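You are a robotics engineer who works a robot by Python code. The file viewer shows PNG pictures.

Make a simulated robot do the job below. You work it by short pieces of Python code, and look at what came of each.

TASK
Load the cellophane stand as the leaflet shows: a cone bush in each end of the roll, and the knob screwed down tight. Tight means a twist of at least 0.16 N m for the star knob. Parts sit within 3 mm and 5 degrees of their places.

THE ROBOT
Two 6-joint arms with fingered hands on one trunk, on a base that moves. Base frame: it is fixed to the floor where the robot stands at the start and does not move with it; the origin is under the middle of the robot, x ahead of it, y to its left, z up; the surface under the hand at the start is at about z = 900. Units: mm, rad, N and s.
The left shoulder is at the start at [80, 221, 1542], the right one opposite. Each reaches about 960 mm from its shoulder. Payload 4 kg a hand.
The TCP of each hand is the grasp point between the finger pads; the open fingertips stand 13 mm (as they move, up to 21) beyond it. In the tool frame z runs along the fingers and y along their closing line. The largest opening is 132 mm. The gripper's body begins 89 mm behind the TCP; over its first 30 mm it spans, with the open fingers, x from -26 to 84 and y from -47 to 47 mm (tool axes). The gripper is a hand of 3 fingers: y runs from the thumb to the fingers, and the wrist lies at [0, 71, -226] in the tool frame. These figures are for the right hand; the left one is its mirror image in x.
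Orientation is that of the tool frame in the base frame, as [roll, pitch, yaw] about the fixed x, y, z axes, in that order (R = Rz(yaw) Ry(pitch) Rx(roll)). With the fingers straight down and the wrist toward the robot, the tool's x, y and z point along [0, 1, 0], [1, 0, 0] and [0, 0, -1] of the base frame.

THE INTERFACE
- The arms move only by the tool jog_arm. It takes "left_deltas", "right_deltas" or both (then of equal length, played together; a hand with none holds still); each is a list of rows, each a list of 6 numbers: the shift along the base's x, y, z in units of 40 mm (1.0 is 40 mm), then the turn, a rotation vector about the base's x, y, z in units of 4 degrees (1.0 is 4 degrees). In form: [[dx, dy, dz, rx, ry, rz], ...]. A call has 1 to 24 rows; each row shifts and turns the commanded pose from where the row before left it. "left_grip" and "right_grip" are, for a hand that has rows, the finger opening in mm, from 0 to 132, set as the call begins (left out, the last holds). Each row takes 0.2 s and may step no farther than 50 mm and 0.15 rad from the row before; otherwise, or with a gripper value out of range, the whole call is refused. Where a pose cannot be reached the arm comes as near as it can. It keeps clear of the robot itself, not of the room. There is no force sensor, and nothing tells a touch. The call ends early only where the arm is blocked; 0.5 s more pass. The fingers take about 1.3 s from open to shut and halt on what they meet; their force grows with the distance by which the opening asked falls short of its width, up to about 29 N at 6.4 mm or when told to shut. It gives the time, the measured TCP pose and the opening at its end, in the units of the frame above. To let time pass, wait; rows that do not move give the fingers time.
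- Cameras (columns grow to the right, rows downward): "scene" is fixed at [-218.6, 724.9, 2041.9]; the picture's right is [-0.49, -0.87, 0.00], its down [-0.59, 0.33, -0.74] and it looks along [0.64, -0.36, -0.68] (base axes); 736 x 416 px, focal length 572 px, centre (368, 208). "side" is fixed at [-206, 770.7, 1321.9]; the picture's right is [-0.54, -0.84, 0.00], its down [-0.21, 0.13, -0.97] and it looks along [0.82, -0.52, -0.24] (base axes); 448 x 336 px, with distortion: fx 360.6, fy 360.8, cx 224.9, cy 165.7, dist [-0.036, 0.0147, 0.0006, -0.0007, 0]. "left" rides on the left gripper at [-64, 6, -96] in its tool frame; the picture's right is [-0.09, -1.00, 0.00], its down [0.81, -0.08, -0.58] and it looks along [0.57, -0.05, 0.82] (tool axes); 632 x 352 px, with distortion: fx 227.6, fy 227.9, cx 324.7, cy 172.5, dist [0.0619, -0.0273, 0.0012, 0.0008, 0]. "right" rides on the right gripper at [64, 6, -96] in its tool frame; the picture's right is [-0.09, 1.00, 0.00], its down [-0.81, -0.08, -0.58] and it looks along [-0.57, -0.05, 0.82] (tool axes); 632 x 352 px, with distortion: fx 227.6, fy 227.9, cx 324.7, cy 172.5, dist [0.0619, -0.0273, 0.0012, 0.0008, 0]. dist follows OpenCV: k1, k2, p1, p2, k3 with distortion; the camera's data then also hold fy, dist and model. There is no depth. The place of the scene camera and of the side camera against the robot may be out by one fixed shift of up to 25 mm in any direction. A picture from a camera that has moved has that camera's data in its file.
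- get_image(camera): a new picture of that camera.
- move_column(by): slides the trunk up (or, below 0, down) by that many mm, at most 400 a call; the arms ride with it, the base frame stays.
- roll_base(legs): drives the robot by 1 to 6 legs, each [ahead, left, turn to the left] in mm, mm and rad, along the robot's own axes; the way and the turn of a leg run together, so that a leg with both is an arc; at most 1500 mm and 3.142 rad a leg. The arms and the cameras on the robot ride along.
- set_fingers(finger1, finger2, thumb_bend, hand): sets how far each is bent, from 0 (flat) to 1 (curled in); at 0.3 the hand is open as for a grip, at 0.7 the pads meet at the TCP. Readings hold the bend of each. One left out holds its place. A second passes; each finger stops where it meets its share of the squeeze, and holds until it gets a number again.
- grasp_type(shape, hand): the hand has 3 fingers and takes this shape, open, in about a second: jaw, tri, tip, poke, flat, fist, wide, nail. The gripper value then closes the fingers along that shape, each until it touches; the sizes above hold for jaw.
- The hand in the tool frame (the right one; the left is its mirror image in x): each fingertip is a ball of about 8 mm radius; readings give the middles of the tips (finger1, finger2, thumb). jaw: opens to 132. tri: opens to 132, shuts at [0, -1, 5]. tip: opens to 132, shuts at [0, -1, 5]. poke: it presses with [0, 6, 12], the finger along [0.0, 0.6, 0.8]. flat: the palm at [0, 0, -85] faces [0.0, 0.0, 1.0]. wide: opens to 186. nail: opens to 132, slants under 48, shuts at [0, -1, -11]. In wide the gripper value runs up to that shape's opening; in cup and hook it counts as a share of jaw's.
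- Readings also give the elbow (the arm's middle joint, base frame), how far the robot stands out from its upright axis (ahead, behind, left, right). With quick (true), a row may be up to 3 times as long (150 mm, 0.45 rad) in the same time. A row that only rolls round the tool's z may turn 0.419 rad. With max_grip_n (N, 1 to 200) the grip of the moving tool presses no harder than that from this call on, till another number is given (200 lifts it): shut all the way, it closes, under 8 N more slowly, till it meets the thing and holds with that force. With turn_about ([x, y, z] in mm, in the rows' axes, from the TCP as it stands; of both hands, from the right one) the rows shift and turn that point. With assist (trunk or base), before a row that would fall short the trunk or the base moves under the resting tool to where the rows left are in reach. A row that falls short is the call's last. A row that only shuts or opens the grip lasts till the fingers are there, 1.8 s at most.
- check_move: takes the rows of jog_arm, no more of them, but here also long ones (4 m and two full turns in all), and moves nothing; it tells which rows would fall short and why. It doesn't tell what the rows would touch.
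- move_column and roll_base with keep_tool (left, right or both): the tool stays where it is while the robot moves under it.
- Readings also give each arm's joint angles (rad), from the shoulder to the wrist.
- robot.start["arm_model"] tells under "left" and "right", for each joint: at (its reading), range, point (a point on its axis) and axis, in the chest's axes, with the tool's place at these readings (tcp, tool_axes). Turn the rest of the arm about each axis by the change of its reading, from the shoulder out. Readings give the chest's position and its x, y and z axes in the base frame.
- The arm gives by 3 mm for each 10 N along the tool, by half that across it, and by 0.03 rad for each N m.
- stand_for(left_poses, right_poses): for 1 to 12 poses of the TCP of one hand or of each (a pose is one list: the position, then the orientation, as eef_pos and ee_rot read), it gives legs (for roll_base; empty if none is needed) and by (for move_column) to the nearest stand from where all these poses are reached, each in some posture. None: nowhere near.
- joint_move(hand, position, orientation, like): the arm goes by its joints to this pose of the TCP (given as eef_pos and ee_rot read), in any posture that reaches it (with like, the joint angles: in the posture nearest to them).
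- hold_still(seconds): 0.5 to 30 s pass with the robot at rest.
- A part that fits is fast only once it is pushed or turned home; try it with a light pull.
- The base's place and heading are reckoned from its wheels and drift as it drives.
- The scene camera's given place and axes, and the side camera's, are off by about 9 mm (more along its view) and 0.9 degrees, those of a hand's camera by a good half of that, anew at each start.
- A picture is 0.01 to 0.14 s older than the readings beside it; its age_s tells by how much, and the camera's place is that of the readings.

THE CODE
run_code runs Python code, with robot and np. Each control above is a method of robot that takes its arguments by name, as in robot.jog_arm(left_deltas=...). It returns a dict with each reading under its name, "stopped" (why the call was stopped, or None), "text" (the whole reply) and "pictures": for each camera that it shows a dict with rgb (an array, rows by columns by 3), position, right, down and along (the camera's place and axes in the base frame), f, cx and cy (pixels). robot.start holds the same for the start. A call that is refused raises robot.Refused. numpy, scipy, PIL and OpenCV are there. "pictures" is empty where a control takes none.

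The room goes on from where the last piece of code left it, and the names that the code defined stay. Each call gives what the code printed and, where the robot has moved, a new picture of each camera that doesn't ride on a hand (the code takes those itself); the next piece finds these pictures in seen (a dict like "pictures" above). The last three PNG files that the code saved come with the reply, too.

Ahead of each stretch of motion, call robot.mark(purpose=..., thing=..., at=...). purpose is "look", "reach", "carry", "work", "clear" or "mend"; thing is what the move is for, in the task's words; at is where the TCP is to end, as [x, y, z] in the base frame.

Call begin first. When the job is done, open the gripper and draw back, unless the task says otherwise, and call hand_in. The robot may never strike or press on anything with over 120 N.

Request:
begin()

```text
The code runs in /workdir/runs/start0.
time_s: 0.0
left_eef_pos: [728.9, 220.8, 1011.8]
left_ee_rot: [2.643, 0.001, 1.57]
left_gripper_width: 131.6
left_shape: jaw
left_bend: [0.3, 0.3, 0.3]
left_fingertips: [[-11.9, 74.3, 5.1], [11.9, 73.8, 4.7], [-1.1, -75.3, 4.8]]
left_joint angles: [0.0, 0.639, 0.0, 0.991, 0.0, -1.826, 0.0]
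left_elbow: [333.2, 221.6, 1264.1]
right_eef_pos: [648.4, -251.8, 985.1]
right_ee_rot: [-3.139, 0.001, 1.572]
right_gripper_width: 131.7
right_shape: jaw
right_bend: [0.3, 0.3, 0.3]
right_fingertips: [[12.1, 73.6, 4.3], [-11.6, 74.7, 5.0], [-0.2, -74.6, 4.4]]
right_joint angles: [0.049, 0.878, 0.0, 0.45, -0.035, -2.025, -0.052]
right_elbow: [389.7, -236.7, 1333.6]
trunk travel left (down, up): [-795.0, 45.0]
robot x, y, heading: [-1.5, 0.4, 0.0]
stands out: [807.0, 290.0, 292.0, 296.0]
chest position: [6.3, -0.9, 1542.5]
chest axes: [[1.0, 0.0, -0.0038], [0.0, 1.0, 0.0001], [0.0038, -0.0001, 1.0]]
at 0 s; pictures: scene, side
```

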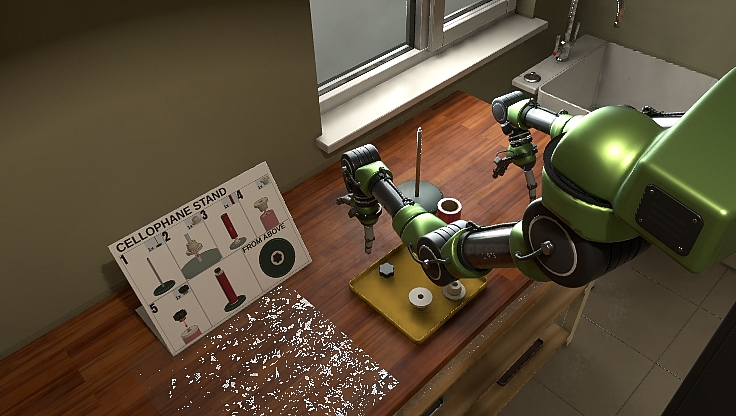

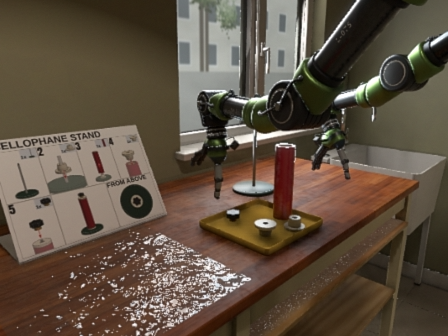

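```python
from PIL import Image
import cv2, json
print(robot.start.keys())
P={}
for c in ['scene','side','left','right']:
    r=robot.get_image(camera=c)
    p=r['pictures'][c]; P[c]=p
    print(c,{k:v for k,v in p.items() if k!='rgb'})
def save(img,name,box=None,s=1):
    im=Image.fromarray(img)
    if box: im=im.crop(box)
    im=im.resize((int(im.width*s),int(im.height*s)),Image.LANCZOS)
    im.save(name)
save(P['scene']['rgb'],'leaf.png',(100,150,320,365),5)
save(P['left']['rgb'],'l.png',None,2)
save(P['right']['rgb'],'r.png',None,2)
print(robot.start['arm_model'])
```

```text
dict_keys(['stopped', 'text', 'time_s', 'left_eef_pos', 'left_ee_rot', 'left_gripper_width', 'left_shape', 'left_bend', 'left_fingertips', 'left_joint angles', 'left_elbow', 'right_eef_pos', 'right_ee_rot', 'right_gripper_width', 'right_shape', 'right_bend', 'right_fingertips', 'right_joint angles', 'right_elbow', 'trunk travel left (down, up)', 'robot x, y, heading', 'stands out', 'chest position', 'chest axes', 'pictures', 'arm_model'])
scene {'position': array([-218.6,  724.9, 2041.9]), 'right': array([-0.4941, -0.8694,  0.    ]), 'down': array([-0.5888,  0.3347, -0.7357]), 'along': array([ 0.6396, -0.3635, -0.6773]), 'f': 571.5, 'cx': 368.0, 'cy': 208.0, 'age_s': 0.112}
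side {'position': array([-206. ,  770.7, 1321.9]), 'right': array([-0.5372, -0.8435,  0.    ]), 'down': array([-0.2054,  0.1308, -0.9699]), 'along': array([ 0.8181, -0.521 , -0.2435]), 'f': 360.6, 'cx': 224.9, 'cy': 165.7, 'fy': 360.8, 'dist': array([-0.036 ,  0.0147,  0.0006, -0.0007,  0.    ]), 'model': 'radial', 'age_s': 0.104}
left {'position': array([ 686.7,  158.8, 1099.3]), 'right': array([-0.874 , -0.0942, -0.4767]), 'down': array([-0.3437,  0.8133,  0.4694]), 'along': array([ 0.3435,  0.5741, -0.7433]), 'f': 227.6, 'cx': 324.7, 'cy': 172.5, 'fy': 227.9, 'dist': array([ 0.0619, -0.0273,  0.0012,  0.0008,  0.    ]), 'model': 'radial', 'age_s': 0.116}
right {'position': array([ 655.1, -186.4, 1081.6]), 'right': array([ 0.9957, -0.0927, -0.002 ]), 'down': array([-0.0748, -0.8158,  0.5735]), 'along': array([-0.0548, -0.5709, -0.8192]), 'f': 227.6, 'cx': 324.7, 'cy': 172.5, 'fy': 227.9, 'dist': array([ 0.0619, -0.0273,  0.0012,  0.0008,  0.    ]), 'model': 'radial', 'age_s': 0.105}
{'left': {'at': [0.0, 0.63897, 0.0, 0.99082, 0.0, -1.82509, 0.00017], 'range': [[-1.8675, 1.8675], [-1.15192, 2.16421], [0.0, 0.0], [0.03491, 2.56563], [-2.86234, 2.86234], [-2.00713, 2.00713], [-3.00197, 3.00197]], 'point': [[73.7, 221.0, 104.0], [74.1, 221.0, 0.4], [141.5, 221.0, -89.6], [329.2, 221.0, -277.0], [440.8, 221.0, -308.0], [673.0, 221.0, -293.4], [659.6, 221.0, -362.2]], 'axis': [[-0.0038, 0.0001, 1.0], [0.0, -1.0, 0.0001], [0.0, 0.0, 0.0], [0.0, -1.0, 0.0001], [-0.998, -0.0001, -0.0627], [0.0001, -1.0, 0.0001], [0.1904, 0.0001, 0.9817]], 'slides': [False, False, False, False, False, False, False], 'tcp': [720.6, 221.0, -525.0], 'tool_axes': [[-0.0002, 1.0, 0.0], [0.8744, 0.0002, 0.4852], [0.4852, 0.0001, -0.8744]]}, 'right': {'at': [0.04887, 0.87877, 0.0, 0.45082, -0.03491, -2.02458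, -0.05288], 'range': [[-1.8675, 1.8675], [-1.15192, 2.16421], [0.0, 0.0], [0.03491, 2.56563], [-2.86234, 2.86234], [-2.00713, 2.00713], [-3.00197, 3.00197]], 'point': [[73.7, -220.7, 104.1], [74.1, -220.7, 0.4], [160.9, -224.9, -71.0], [387.4, -236.0, -208.4], [484.8, -240.8, -271.1], [710.6, -251.8, -325.8], [665.9, -251.9, -379.6]], 'axis': [[0.0038, -0.0001, -1.0], [-0.0489, -0.9988, -0.0001], [0.0, 0.0, 0.0], [-0.0489, -0.9988, -0.0001], [0.9708, -0.0475, -0.2352], [-0.0407, -0.9986, 0.0339], [-0.6381, -0.0001, -0.7699]], 'slides': [False, False, False, False, False, False, False], 'tcp': [641.2, -251.9, -551.8], 'tool_axes': [[0.0, 1.0, -0.0001], [1.0, 0.0, 0.006], [0.006, -0.0001, -1.0]]}}
at 0 s; pictures: leaf.png, l.png, r.png
```

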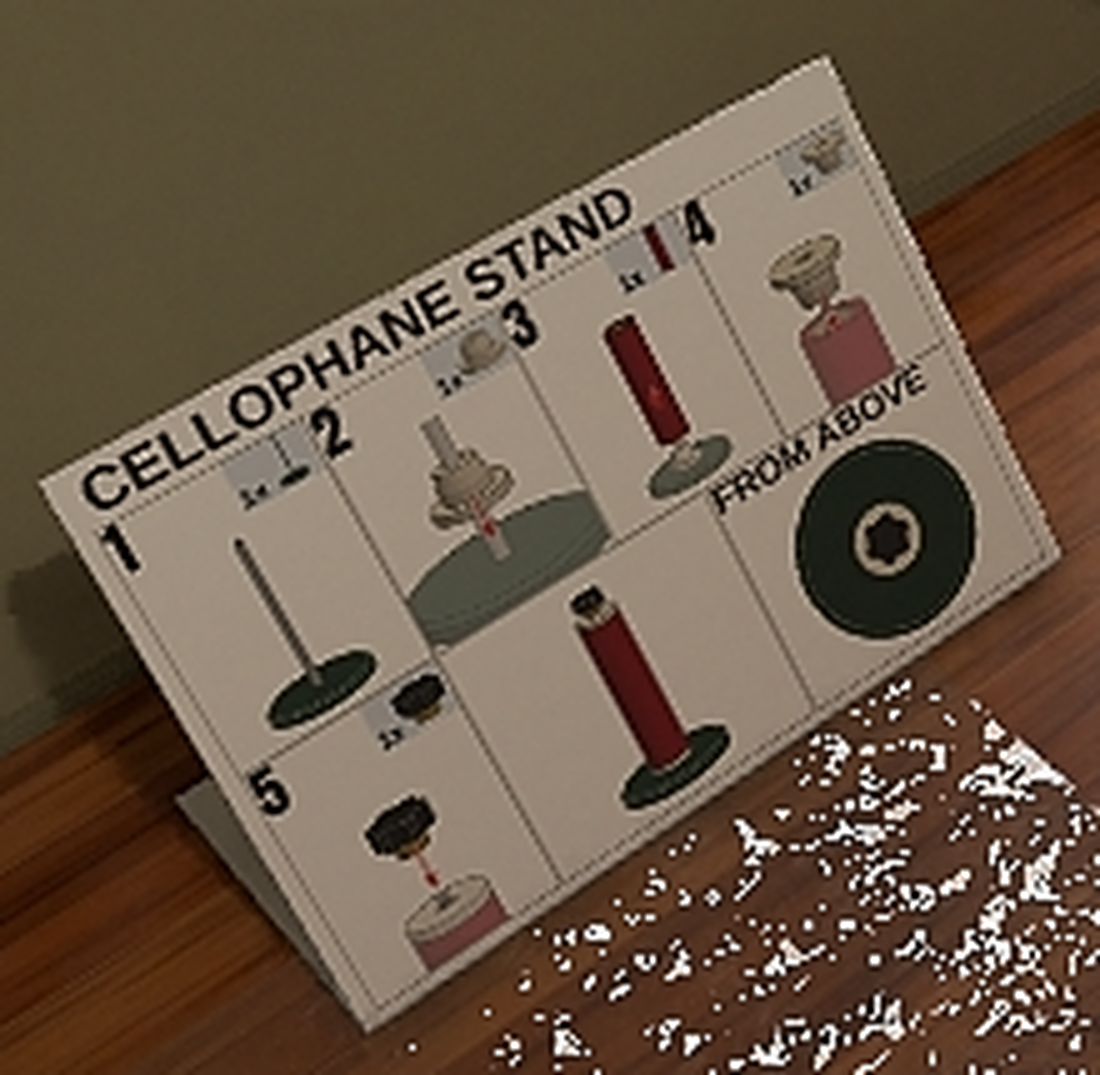

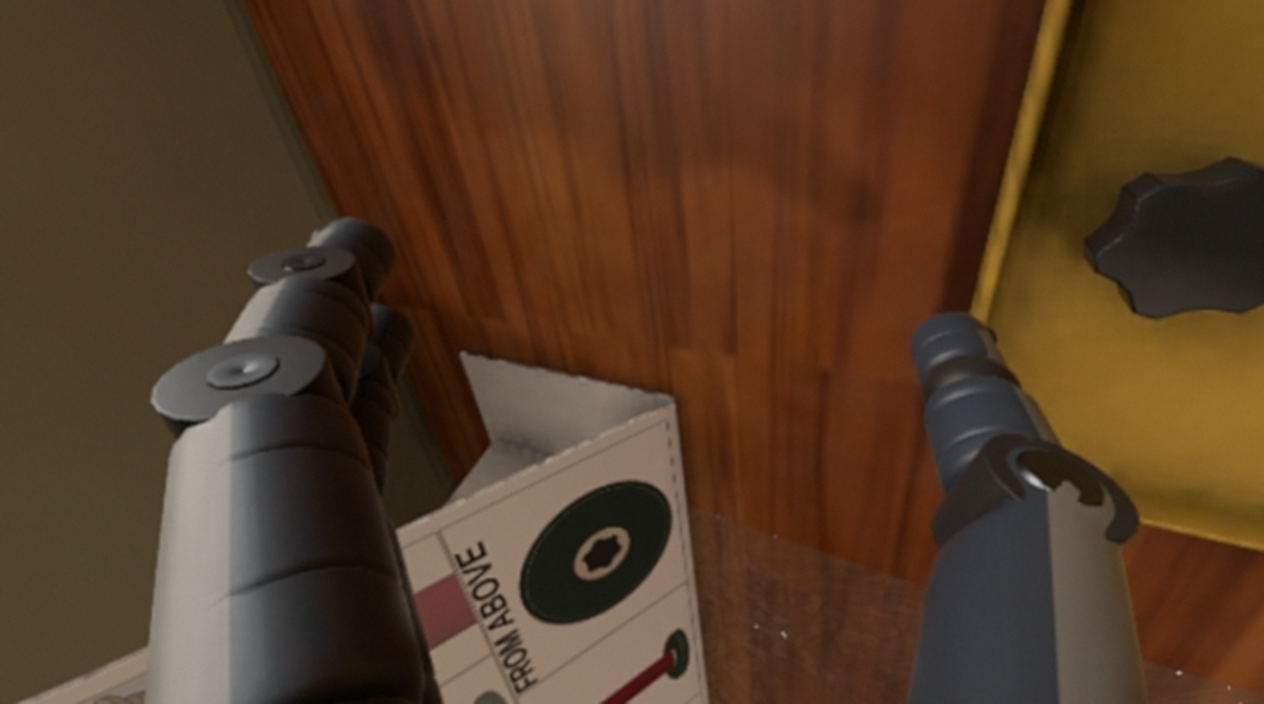

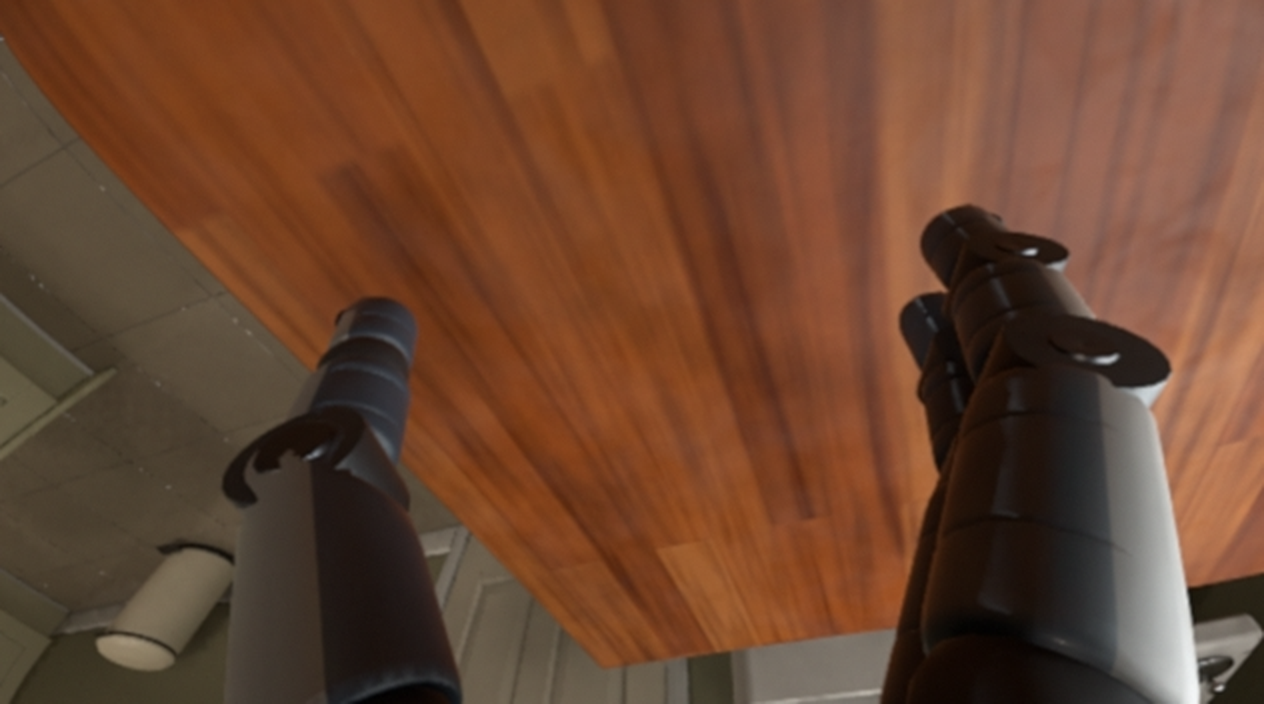

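```python
def avg(c,n=8):
    a=[]
    for i in range(n):
        p=robot.get_image(camera=c)['pictures'][c]; a.append(p['rgb'].astype(float))
    p=dict(p); p['rgb']=np.clip(np.mean(a,0)+.5,0,255).astype(np.uint8); return p
for c in ['scene','side','left','right']: P[c]=avg(c)
P0=dict(P)
save(P['scene']['rgb'],'a.png',(340,110,510,350),5)
save(P['side']['rgb'],'b.png',(190,110,340,260),8)
save(P['side']['rgb'],'c.png',(0,120,170,270),7)
```

```text
at 0 s; pictures: a.png, b.png, c.png
```

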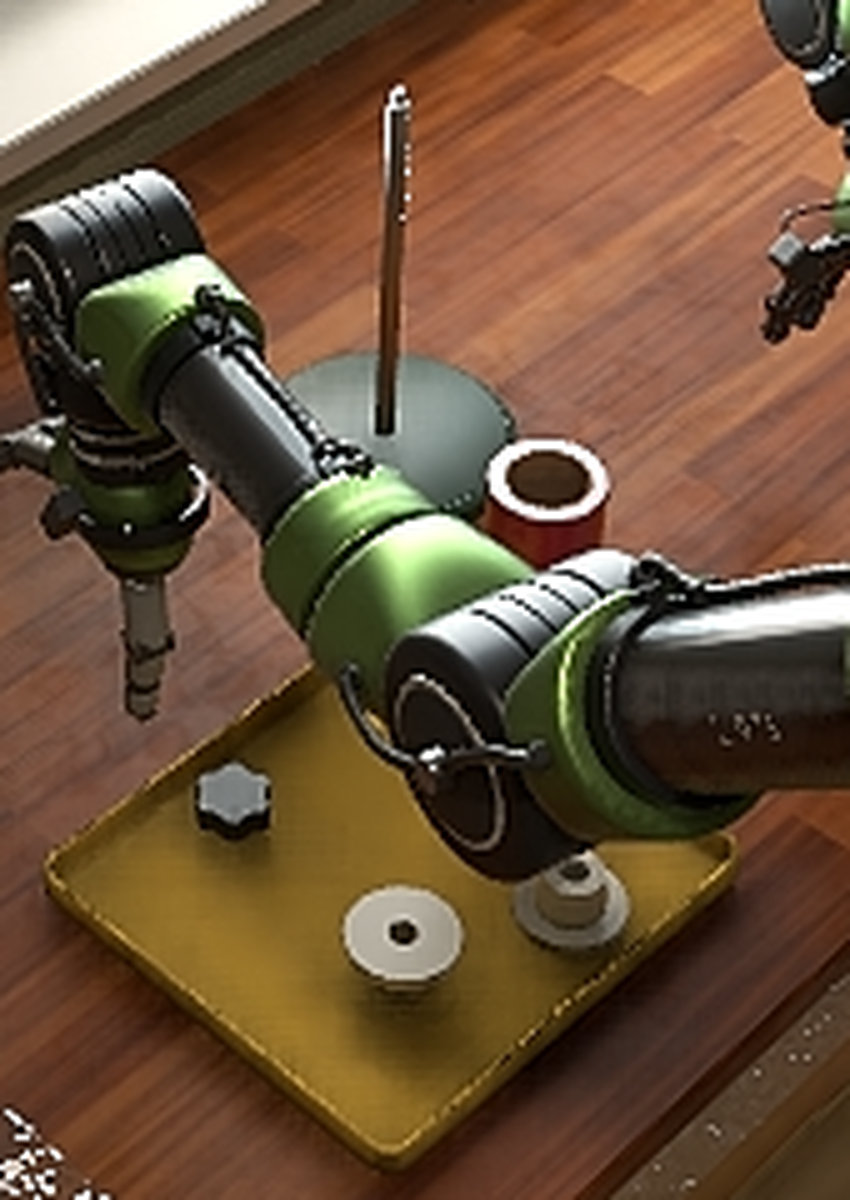

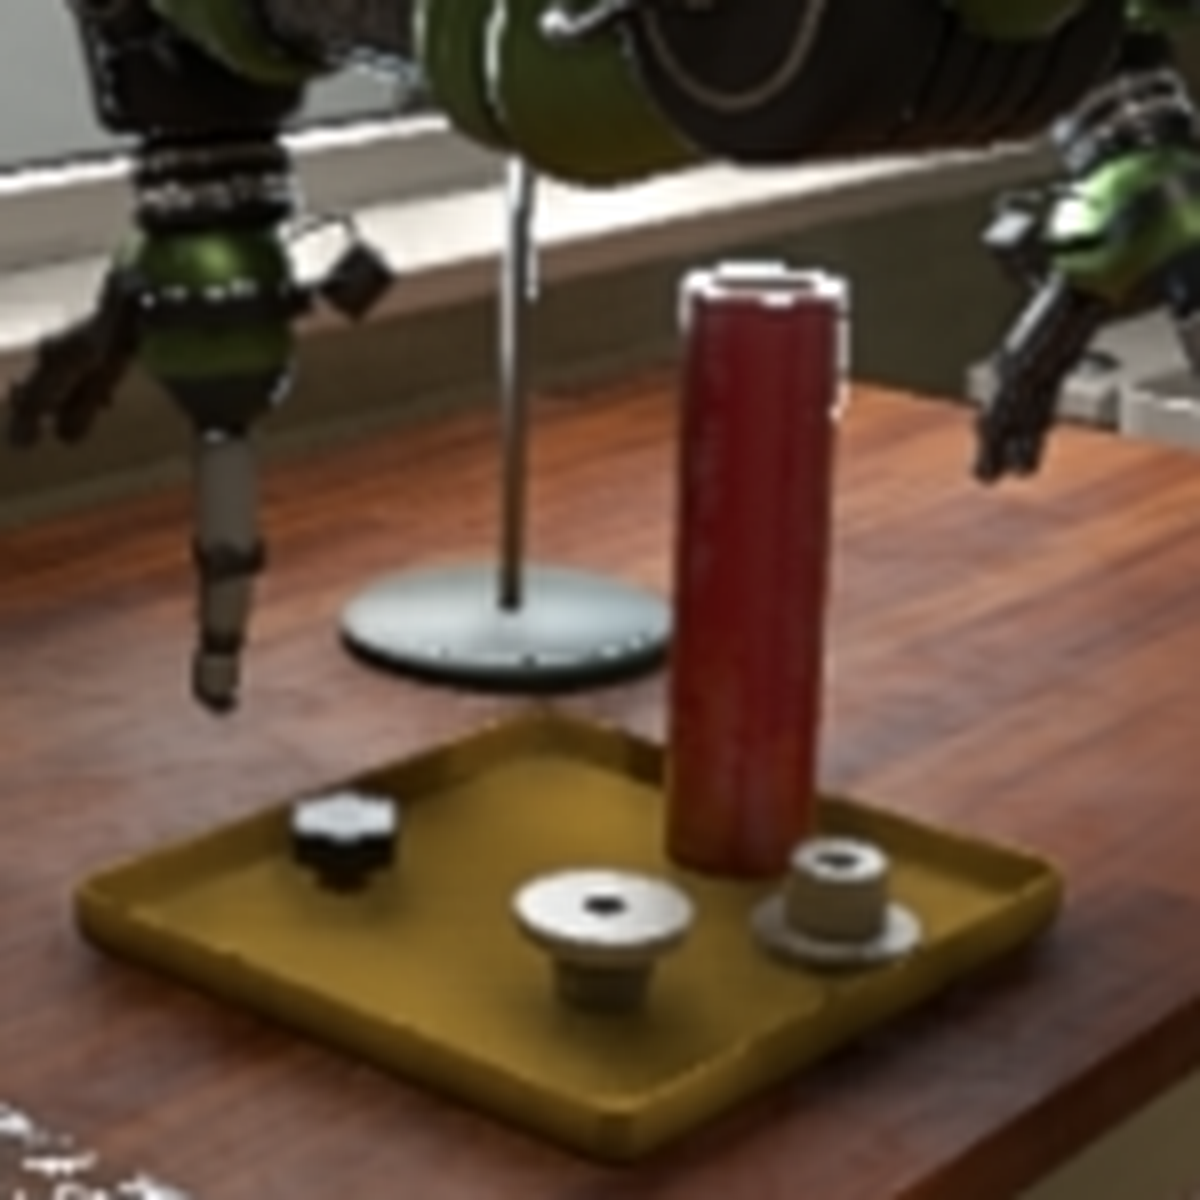

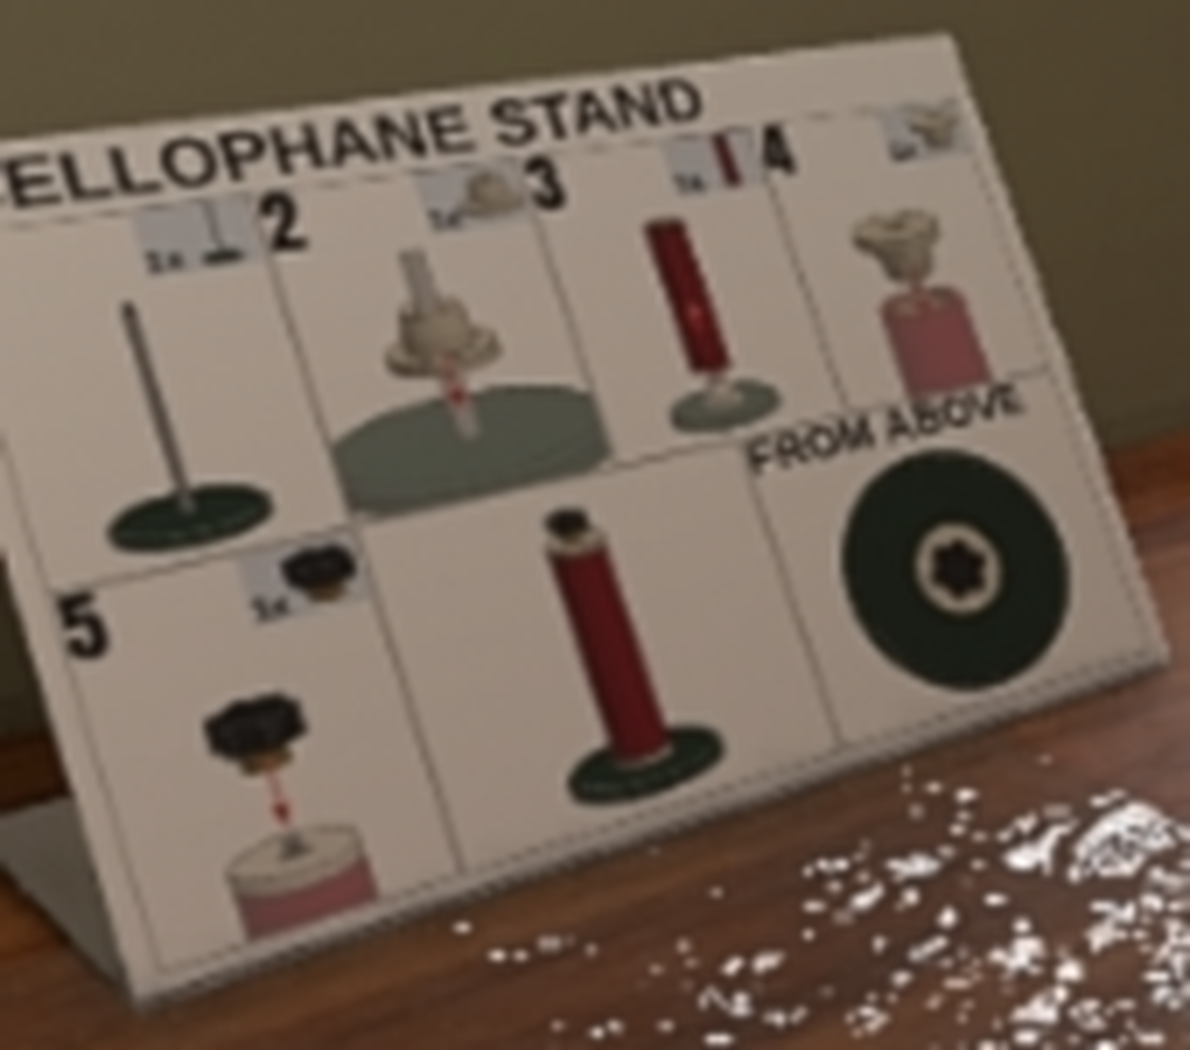

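```python
from scipy.spatial.transform import Rotation as Rot
from scipy.optimize import least_squares
np.set_printoptions(precision=2,suppress=True,linewidth=160)
def KD(p):
    K=np.array([[p['f'],0,p['cx']],[0,p.get('fy',p['f']),p['cy']],[0,0,1.]])
    return K,np.array(p.get('dist',np.zeros(5)),float)
def CR(p): return np.array([p['right'],p['down'],p['along']],float).T
def ray(p,uv):
    K,D=KD(p)
    x=cv2.undistortPointsIter(np.array([[uv]],float),K,D,None,None,(3,50,1e-9))[0,0]
    d=CR(p)@np.array([x[0],x[1],1]); return np.array(p['position'],float),d/np.linalg.norm(d)
def proj(p,X):
    K,D=KD(p); X=np.atleast_2d(np.array(X,float))
    Xc=(X-p['position'])@CR(p)
    return cv2.projectPoints(Xc,np.zeros(3),np.zeros(3),K,D)[0][:,0]
def onz(p,uv,z):
    o,d=ray(p,uv); return o+d*(z-o[2])/d[2]
def tri(*obs):
    A=np.zeros((3,3));b=np.zeros(3);rs=[]
    for p,uv in obs:
        o,d=ray(p,uv);M=np.eye(3)-np.outer(d,d);A+=M;b+=M@o;rs.append((o,M))
    X=np.linalg.solve(A,b); return X,[round(float(np.linalg.norm(M@(X-o))),1) for o,M in rs]
sa=lambda x,y:(340+x/5-.5,110+y/5-.5)
sb=lambda x,y:(190+x/8-.5,110+y/8-.5)
pts={'rodbase':((385,432),(510,606)),'rolltop':((547,480),(765,284)),'knobtop':((233,790),(345,815)),'bushB top':((403,932),(604,905)),'bushA top':((573,871),(839,860)),
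'tray near':((390,1150),(620,1113)),'tray left':((47,868),(78,895)),'tray right':((737,850),(1060,875)),'Lthumb':((141,705),(216,690))}
for k,(a,b) in pts.items():
    print(k,*tri((P['scene'],sa(*a)),(P['side'],sb(*b))))
def Rof(r): return Rot.from_euler('xyz',r).as_matrix()
S=robot.start
for h in ['left','right']:
    R=Rof(S[h+'_ee_rot'])
    T=np.array(S[h+'_fingertips'])@R.T+S[h+'_eef_pos']
    print(h,T)
    print((proj(P['scene'],T)+.5-[340,110])*5); print((proj(P['side'],T)+.5-[190,110])*8)
    print(proj(P[h],T)*2+1)
```

```text
rodbase [820.07 -19.81 922.06] [9.5, 9.5]
rolltop [ 564.     65.61 1125.22] [6.2, 6.2]
knobtop [614.27 209.52 933.92] [10.0, 10.0]
bushB top [493.42 184.94 935.74] [10.1, 10.1]
bushA top [485.3   86.81 932.93] [9.1, 9.1]
tray near [401.39 251.58 916.63] [10.2, 10.2]
tray left [623.4  314.75 923.42] [11.1, 11.1]
tray right [468.37  -7.94 911.7 ] [8.5, 8.5]
Lthumb [654.22 240.82 976.61] [9.6, 9.6]
left [[ 796.58  208.88 1042.86]
 [ 795.97  232.68 1042.95]
 [ 665.06  219.71  971.58]]
[[ 42.49 425.55]
 [  3.16 440.84]
 [147.53 682.61]]
[[125.17 428.15]
 [ 74.65 435.71]
 [274.75 685.79]]
[[333.5  245.11]
 [362.77 331.26]
 [931.28 334.9 ]]
right [[ 721.97 -239.62  980.6 ]
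 [ 723.1  -263.32  979.92]
 [ 573.79 -252.09  980.89]]
[[781.73 328.62]
 [812.09 315.81]
 [970.3  469.04]]
[[1026.56  467.12]
 [1059.5   461.39]
 [1299.2   534.11]]
[[955.8  263.1 ]
 [932.72 343.74]
 [372.56 353.35]]
at 0 s; pictures: none, as the robot has not moved
```

```python
from PIL import ImageDraw
def crop(p,c,hw,s,marks=(),gamma=1.0,grid=5):
    img=p['rgb'] if isinstance(p,dict) else p
    if np.isscalar(hw): hw=(hw,hw)
    x0,y0=int(round(c[0]))-hw[0],int(round(c[1]))-hw[1]
    a=(255*(img/255.)**gamma).astype(np.uint8)
    im=Image.fromarray(a).crop((x0,y0,x0+2*hw[0],y0+2*hw[1])).resize((2*hw[0]*s,2*hw[1]*s),Image.BICUBIC)
    d=ImageDraw.Draw(im)
    if grid:
        for x in range(x0,x0+2*hw[0]):
            if x%grid==0:
                X=(x-x0+.5)*s; d.line([X,0,X,6],fill='yellow')
                if x%(2*grid)==0: d.text((X-8,7),str(x),fill='yellow')
        for y in range(y0,y0+2*hw[1]):
            if y%grid==0:
                Y=(y-y0+.5)*s; d.line([0,Y,6,Y],fill='yellow')
                if y%(2*grid)==0: d.text((8,Y-5),str(y),fill='yellow')
    for m in marks:
        m=np.atleast_2d(m)
        for q in m:
            X,Y=(q[0]-x0+.5)*s,(q[1]-y0+.5)*s
            if len(m)>8: d.ellipse([X-1,Y-1,X+1,Y+1],fill='cyan')
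            else: d.line([X-5,Y,X+5,Y],fill='cyan'); d.line([X,Y-5,X,Y+5],fill='cyan')
    return im
def tile(ims,name,cols=3):
    w=max(i.width for i in ims);h=max(i.height for i in ims);rows=(len(ims)+cols-1)//cols
    o=Image.new('RGB',(w*cols,h*rows))
    for k,i in enumerate(ims): o.paste(i,((k%cols)*w,(k//cols)*h))
    o.save(name)
def tips(S,h): return np.array(S[h+'_fingertips'])@Rof(S[h+'_ee_rot']).T+S[h+'_eef_pos']
TL,TR=tips(S,'left'),tips(S,'right')
for c in ['scene','side']:
    ims=[]
    for T in [TL[:2],TL[2:],TR[:2],TR[2:]]:
        uv=proj(P[c],T); print(c,uv)
        ims.append(crop(P[c],uv.mean(0),18,14,[uv],0.6))
    tile(ims,c+'_t.png',2)
```

```text
scene [[348.   194.61]
 [340.13 197.67]]
scene [[369.01 246.02]]
scene [[495.85 175.22]
 [501.92 172.66]]
scene [[533.56 203.31]]
side [[205.15 163.02]
 [198.83 163.96]]
side [[223.84 195.22]]
side [[317.82 167.89]
 [321.94 167.17]]
side [[351.9  176.26]]
at 0 s; pictures: scene_t.png, side_t.png
```

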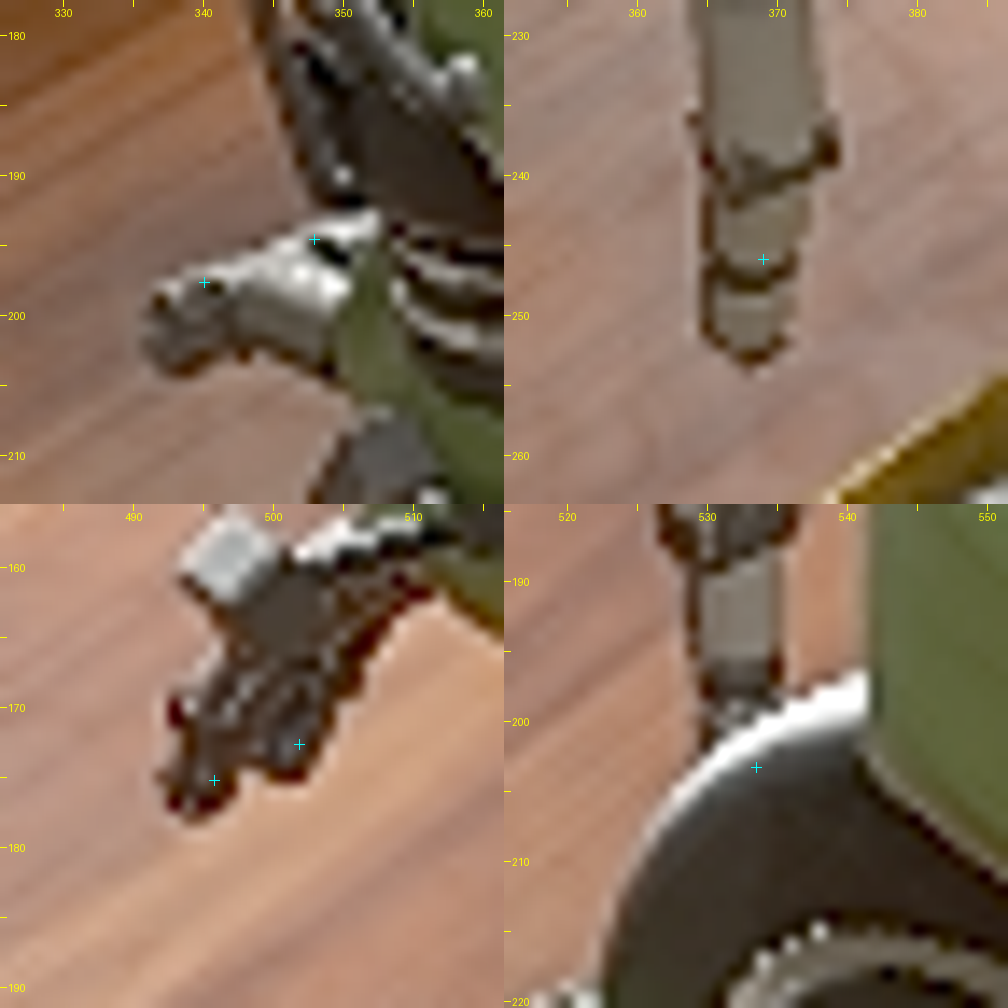

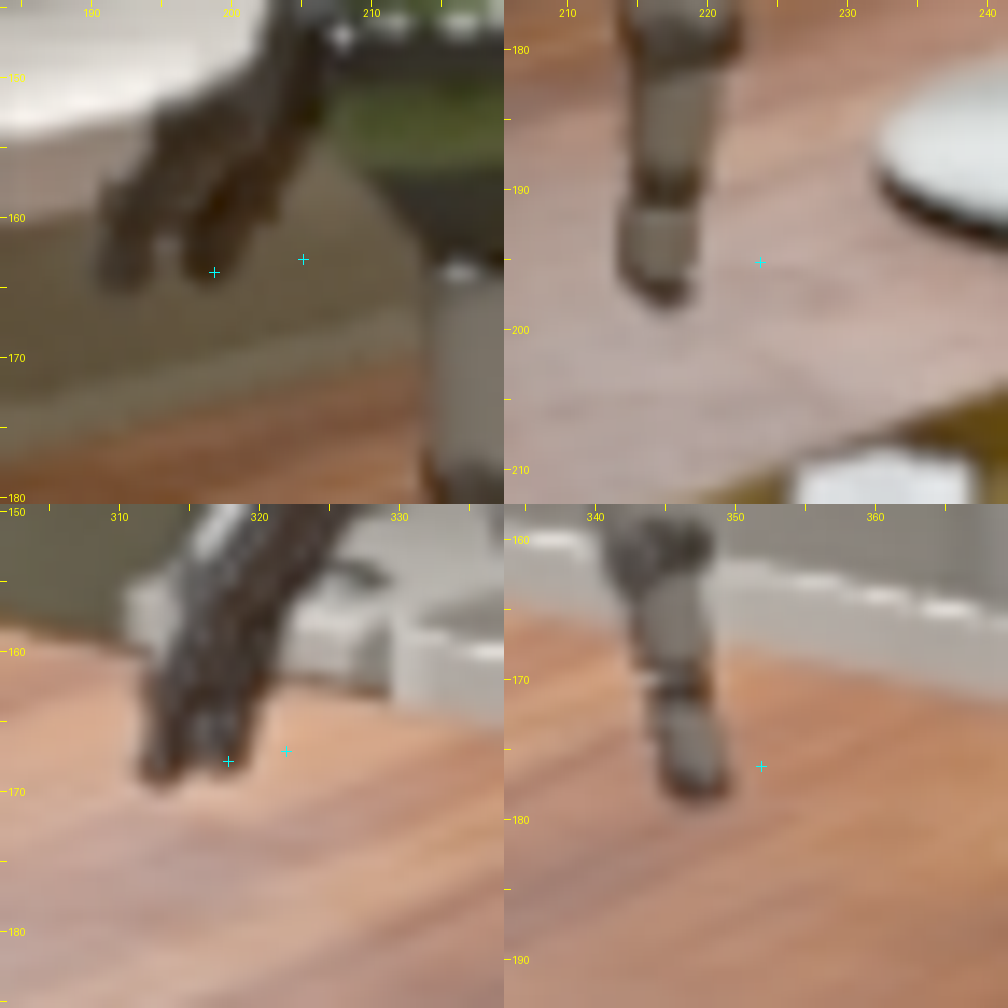

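```python
def adj(p,d):
    q=dict(p); R=Rot.from_rotvec(d[3:6]).as_matrix()
    q['position']=np.array(p['position'])+d[:3]
    for k in ['right','down','along']: q[k]=R@np.array(p[k])
    return q
known=[('scene',TL[1],(338.4,201.3)),('scene',TL[2],(368.0,250.2)),('scene',TR[0],(494.6,175.2)),('scene',TR[1],(500.8,172.6)),
('side',TL[0],(198.6,162.3)),('side',TL[1],(192.2,163.0)),('side',TL[2],(216.7,195.8)),('side',TR[0],(313.2,167.9)),('side',TR[1],(317.4,167.2)),('side',TR[2],(347.2,176.6))]
pp={k:(sa(*a),sb(*b)) for k,(a,b) in pts.items() if k!='Lthumb'}
# leaflet corners
pp['lf_tr']=((100+827/5-.5,150+57/5-.5),(950/7-.5,120+35/7-.5))
pp['lf_br']=((100+1060/5-.5,150+552/5-.5),(1168/7-.5,120+662/7-.5))
pp['lf_bl']=((100+368/5-.5,150+1030/5-.5),(140/7-.5,120+1008/7-.5))
pp['lf_star']=((100+886/5-.5,150+538/5-.5),(958/7-.5,120+570/7-.5))
names=list(pp)
def cams(x): return {'scene':adj(P0['scene'],np.r_[x[:3]+x[12:15],x[3:6]]),'side':adj(P0['side'],np.r_[x[6:9]+x[12:15],x[9:12]])}
def res(x):
    C=cams(x); r=[x[:3]/6,x[3:6]/.01,x[6:9]/6,x[9:12]/.01,x[12:15]/12]
    for c,X,uv in known: r.append((proj(C[c],X)[0]-uv)/.5)
    for i,k in enumerate(names):
        X=x[15+3*i:18+3*i]
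        w=1.0 if k.startswith('tray') else .4
        r.append((proj(C['scene'],X)[0]-pp[k][0])/w); r.append((proj(C['side'],X)[0]-pp[k][1])/w)
    i=names.index('lf_br');j=names.index('lf_bl'); r.append([(x[17+3*i]-x[17+3*j])/1])
    i=names.index('tray near');j=names.index('tray left');k=names.index('tray right'); r.append([(x[17+3*i]-x[17+3*j])/2,(x[17+3*i]-x[17+3*k])/2])
    return np.concatenate(r)
x0=np.r_[np.zeros(15),np.concatenate([tri((P0['scene'],pp[k][0]),(P0['side'],pp[k][1]))[0] for k in names])]
s=least_squares(res,x0,x_scale='jac'); x=s.x; print(s.cost,x[:15]*[1,1,1,57,57,57,1,1,1,57,57,57,1,1,1]); print(s.fun)
C=cams(x); XC=x[:15].copy()
for i,k in enumerate(names): print(k,x[15+3*i:18+3*i])
rb=x[15:18]
o,d=ray(C['scene'],sa(398,92)); t=((rb[:2]-o[:2])@d[:2])/(d[:2]@d[:2]); print('rod top',o+t*d)
save(P0['scene']['rgb'],'a.png',(300,200,620,416),4)
```

```text
6.854318577238929 [ -0.25  -0.11   2.01   0.97  -0.39  -0.58   1.87  -4.1   -1.47  -0.27   0.55  -0.24   6.5  -16.81   2.17]
[-0.04 -0.02  0.33  1.7  -0.68 -1.01  0.31 -0.68 -0.24 -0.47  0.97 -0.42  0.54 -1.4   0.18 -0.34  0.57  0.24 -1.05  0.27  0.34  0.03  0.09 -0.15  0.04 -0.3
  0.5   0.38 -0.94 -0.13  0.08 -0.15  0.07  0.21  0.42 -0.28 -0.04  0.35  0.03  0.38  0.07 -0.46 -0.05 -0.01 -0.    0.01  0.   -0.31 -0.05  0.34  0.03  0.13
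  0.03 -0.15 -0.02  0.09 -0.11 -0.09  0.23 -0.19  0.13  0.21 -0.27  0.11  0.03 -0.12 -0.01  0.2  -0.02 -0.25 -0.   -0.3   0.04  0.34 -0.07 -0.14  0.01  0.13
  0.05  0.12 -0.01 -0.14 -0.   -0.04  0.12 -0.  ]
rodbase [822.66 -36.63 918.35]
rolltop [ 564.93   52.07 1123.85]
knobtop [620.32 192.9  930.46]
bushB top [494.54 172.9  936.72]
bushA top [482.6   78.52 936.56]
tray near [403.16 240.25 918.37]
tray left [633.52 296.39 918.13]
tray right [462.05 -11.45 918.37]
lf_tr [ 905.23  375.51 1163.49]
lf_br [769.21 337.41 901.06]
lf_bl [667.2  744.45 901.1 ]
lf_star [774.18 428.45 959.39]
rod top [ 823.98  -34.78 1161.52]
at 0 s; pictures: a.png
```

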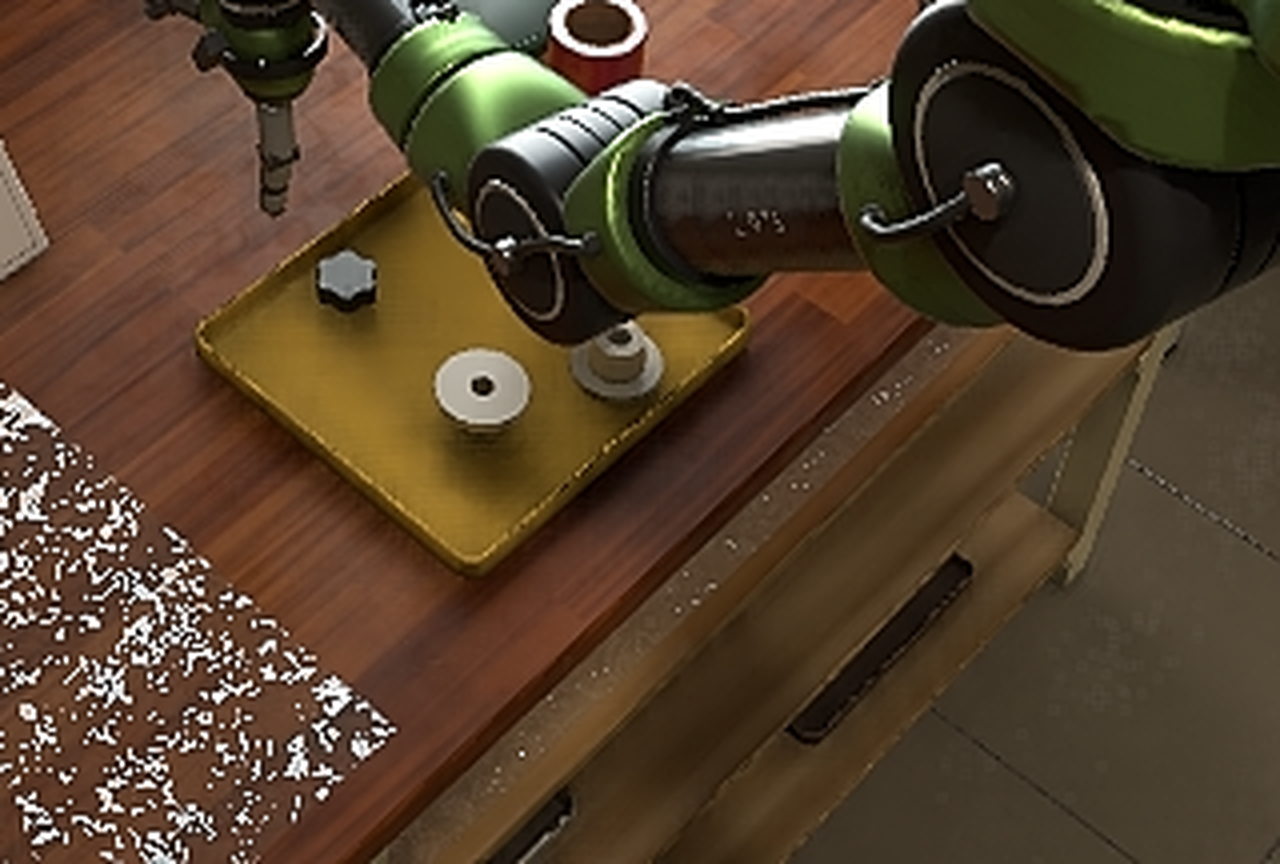

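```python
sc=C['scene'];sd=C['side']
f4=lambda x,y:(300+x/4-.5,200+y/4-.5)
print('edge',onz(sc,f4(320,860),901),onz(sc,f4(900,325),901))
def width(p,a,b,X):
    o,d1=ray(p,a);o,d2=ray(p,b); return np.linalg.norm(np.array(X)-o)*np.arccos(d1@d2)
print('flange',width(sc,sa(343,932),sa(463,932),[494,173,937]),width(sd,sb(514,908),sb(693,908),[494,173,937]))
print('cone',width(sd,sb(792,862),sb(887,862),[483,78,937]),width(sd,sb(785,920),sb(887,920),[483,78,915]))
print('bore',width(sc,sa(389,932),sa(418,932),[494,173,937]))
print('roll',width(sc,sa(486,480),sa(610,480),[565,52,1124]),width(sc,sa(504,480),sa(591,480),[565,52,1124]),width(sd,sb(672,600),sb(828,600),[565,52,1010]))
print('knob',width(sc,sa(194,790),sa(272,790),[620,193,930]))
print('base',width(sd,sb(340,620),sb(510,620),[823,-37,918])*2,'rod',width(sc,sa(380,300),sa(402,300),[823,-37,1020]))
AM=robot.start['arm_model']
def fk(h,q,chest=None,yaw=0,full=False):
    m=AM[h]; T=np.eye(4); pts_=[]
    for i in range(7):
        a=np.array(m['axis'][i]); p=np.array(m['point'][i])
        pts_.append(T[:3,:3]@p+T[:3,3])
        if i==2: continue
        R=Rot.from_rotvec(a/np.linalg.norm(a)*(q[i]-m['at'][i])).as_matrix()
        M=np.eye(4);M[:3,:3]=R;M[:3,3]=p-R@p; T=T@M
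    pos=T[:3,:3]@m['tcp']+T[:3,3]; R=T[:3,:3]@np.array(m['tool_axes']).T
    CA=Rot.from_euler('z',yaw).as_matrix()@np.array(S['chest axes']).T; c=np.array(S['chest position'] if chest is None else chest)
    if full: return CA@pos+c,CA@R,np.array(pts_)@CA.T+c
    return CA@pos+c,CA@R
for h in ['left','right']:
    p,R,pt=fk(h,S[h+'_joint angles'],full=True); print(p,S[h+'_eef_pos'],Rot.from_matrix(R).as_euler('xyz'),S[h+'_ee_rot']); print(pt)
    print('axis7 in tool',R.T@AM[h]['axis'][6], R.T@(pt[5]-p),R.T@(pt[6]-p))
```

```text
edge [297.76 407.05 901.  ] [ 419.57 -102.31  901.  ]
flange 58.44010343857749 59.44967727631809
cone 32.595017663438476 35.20249935329715
bore 14.124420621573123
roll 58.3919527503899 40.97348678653784 57.02128680639542
knob 40.26126099236036
base 158.5822190299337 rod 12.481075304838763
[ 724.75  220.14 1014.83] [728.9, 220.8, 1011.8] [ 2.64 -0.    1.57] [2.643, 0.001, 1.57]
[[  80.4   220.09 1646.24]
 [  80.4   220.1  1542.64]
 [ 147.46  220.11 1452.39]
 [ 334.46  220.13 1264.28]
 [ 445.94  220.13 1232.88]
 [ 678.2   220.13 1246.64]
 [ 664.49  220.14 1177.91]]
axis7 in tool [ 0.    0.64 -0.77] [   0.01   70.75 -225.61] [   0.01   25.65 -171.95]
[ 644.59 -252.88  987.63] [648.4, -251.8, 985.1] [3.14 0.   1.57] [-3.139, 0.001, 1.572]
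[[  80.4  -221.61 1646.3 ]
 [  80.4  -221.6  1542.6 ]
 [ 166.87 -225.8  1470.8 ]
 [ 392.74 -236.91 1332.36]
 [ 489.81 -241.71 1269.14]
 [ 715.31 -252.73 1213.22]
 [ 670.3  -252.82 1159.68]]
axis7 in tool [-0.   -0.64  0.77] [   0.08   70.76 -225.59] [  -0.02   25.73 -172.05]
at 0 s; pictures: none, as the robot has not moved
```

```python
def rv(a,t):
    K=np.array([[0,-a[2],a[1]],[a[2],0,-a[0]],[-a[1],a[0],0]]); return np.eye(3)+np.sin(t)*K+(1-np.cos(t))*K@K
def Rz(d): return rv([0,0,1.],np.radians(d))
def Ry(d): return rv([0,1.,0],np.radians(d))
def Rx(d): return rv([1.,0,0],np.radians(d))
RH=np.array([[0,1,0],[1,0,0],[0,0,-1.]]).T
MOD={h:dict(a=[np.array(a)/(np.linalg.norm(a)+1e-12) for a in AM[h]['axis']],p=np.array(AM[h]['point']),at=np.array(AM[h]['at']),rg=np.array(AM[h]['range'])) for h in ['left','right']}
CA0=np.array(S['chest axes']).T
def fkj(h,q,base=(0,0,0,0)):
    m=MOD[h]; R=Rz(base[2])@CA0; t=Rz(base[2])@np.array([7.8+3.9,-1.3+.8,1542.5-2.8])+[base[0]-1.5,base[1]+.4,base[3]]
    ps=[];ax=[]
    for i in [0,1,3,4,5,6]:
        ps.append(R@m['p'][i]+t); ax.append(R@m['a'][i])
        Q=rv(m['a'][i],q[i]-m['at'][i]); t=t+R@(m['p'][i]-Q@m['p'][i]); R=R@Q
    return R@AM[h]['tcp']+t,R@np.array(AM[h]['tool_axes']).T,np.array(ps),np.array(ax)
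IDX=[0,1,3,4,5,6]
def ik(h,pos,R,q0,base=(0,0,0,0),it=60):
    q=np.array(q0,float); rg=MOD[h]['rg']
    for k in range(it):
        p,Rc,ps,ax=fkj(h,q,base)
        e=np.r_[(pos-p)/300,Rot.from_matrix(R@Rc.T).as_rotvec()]
        if np.linalg.norm(e)<2e-4: return q,True
        J=np.vstack([np.cross(ax,p-ps).T/300,ax.T])
        dq=J.T@np.linalg.solve(J@J.T+1e-4*np.eye(6),e); n=np.abs(dq).max()
        if n>.4: dq*=.4/n
        q[IDX]+=dq; q=np.clip(q,rg[:,0],rg[:,1])
    return q,False
def ikall(h,pos,R,base=(0,0,0,0)):
    out=[]
    for q4,q5,q6 in [(0,-1.5,0),(0,1.2,2),(0,1.2,-2),(1.5,-1,-1.5),(-1.5,-1,1.5),(1.5,1,0),(-1.5,1,0),(0,-1,2.5),(0,-1,-2.5)]:
        q,ok=ik(h,np.array(pos,float),R,[0,.6,0,1,q4,q5,q6],base,40)
        if ok and not any(np.abs(q-o).max()<.05 for o in out): out.append(q)
    return out
for base in [(0,0,0,0),(60,0,0,0),(50,0,-30,0),(80,-100,-20,0)]:
  for h in ['left','right']:
    print(base,h,[y for y in range(-180,180,15) if ikall(h,[823,-37,1168],Rz(y)@RH,base)])
```

```text
(0, 0, 0, 0) left []
(0, 0, 0, 0) right [-180, -150, -135, 165]
(60, 0, 0, 0) left [-180, -165, -150, -135, 90, 105, 120, 135, 150]
(60, 0, 0, 0) right [-180, -150, -135, -120, -105, -90, 120, 135, 150, 165]
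(50, 0, -30, 0) left [-180, -165, -150, -135, -120, -105, 75, 90, 105, 120, 135, 150]
(50, 0, -30, 0) right []
(80, -100, -20, 0) left [-180, -165, -150, -135, -120, -105, 75, 90, 105, 120, 135, 150]
(80, -100, -20, 0) right []
at 0 s; pictures: none, as the robot has not moved
```

```python
def eul(R): return Rot.from_matrix(R).as_euler('xyz').tolist()
for h in ['left','right']:
  for ys in [(-170,-60),(-150,-90),(70,165),(0,)]:
    poses=[[823,-37,1168]+eul(Rz(y)@RH) for y in ys]
    try:
        r=robot.stand_for(**{h+'_poses':poses}); print(h,ys,r['text'][:300])
    except Exception as e: print(h,ys,e)
th=np.linspace(0,2*np.pi,90)
def circ(c,r,n=90):
    th=np.linspace(0,2*np.pi,n,endpoint=False); return np.c_[c[0]+r*np.cos(th),c[1]+r*np.sin(th),np.full(n,c[2])]
crop(sc,(600,300),(136,116),4,[proj(sc,circ([0,0,0],290)),proj(sc,circ([0,0,300],290))],0.45,10).save('a.png')
crop(sd,(360,230),(88,106),5,[proj(sd,circ([0,0,0],290)),proj(sd,circ([0,0,300],290))],0.45,10).save('b.png')
```

```text
left (-170, -60) legs: [[225.0, -600.0, 0.0], [0.0, 0.0, -0.262]]
by: 0.0
left (-150, -90) legs: [[150.0, -300.0, 0.0], [0.0, 0.0, -0.262]]
by: 0.0
left (70, 165) legs: [[0.0, -150.0, 0.0], [0.0, 0.0, -0.524]]
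by: 0.0
left (0,) legs: None
by: None
right (-170, -60) legs: [[75.0, -150.0, 0.0], [0.0, 0.0, 0.524]]
by: 0.0
right (-150, -90) legs: [[75.0, 0.0, 0.0], [0.0, 0.0, 0.524]]
by: 0.0
right (70, 165) legs: [[0.0, 150.0, 0.0], [0.0, 0.0, 0.524]]
by: 0.0
right (0,) legs: None
by: None
at 0 s; pictures: scene, side, a.png, b.png
```

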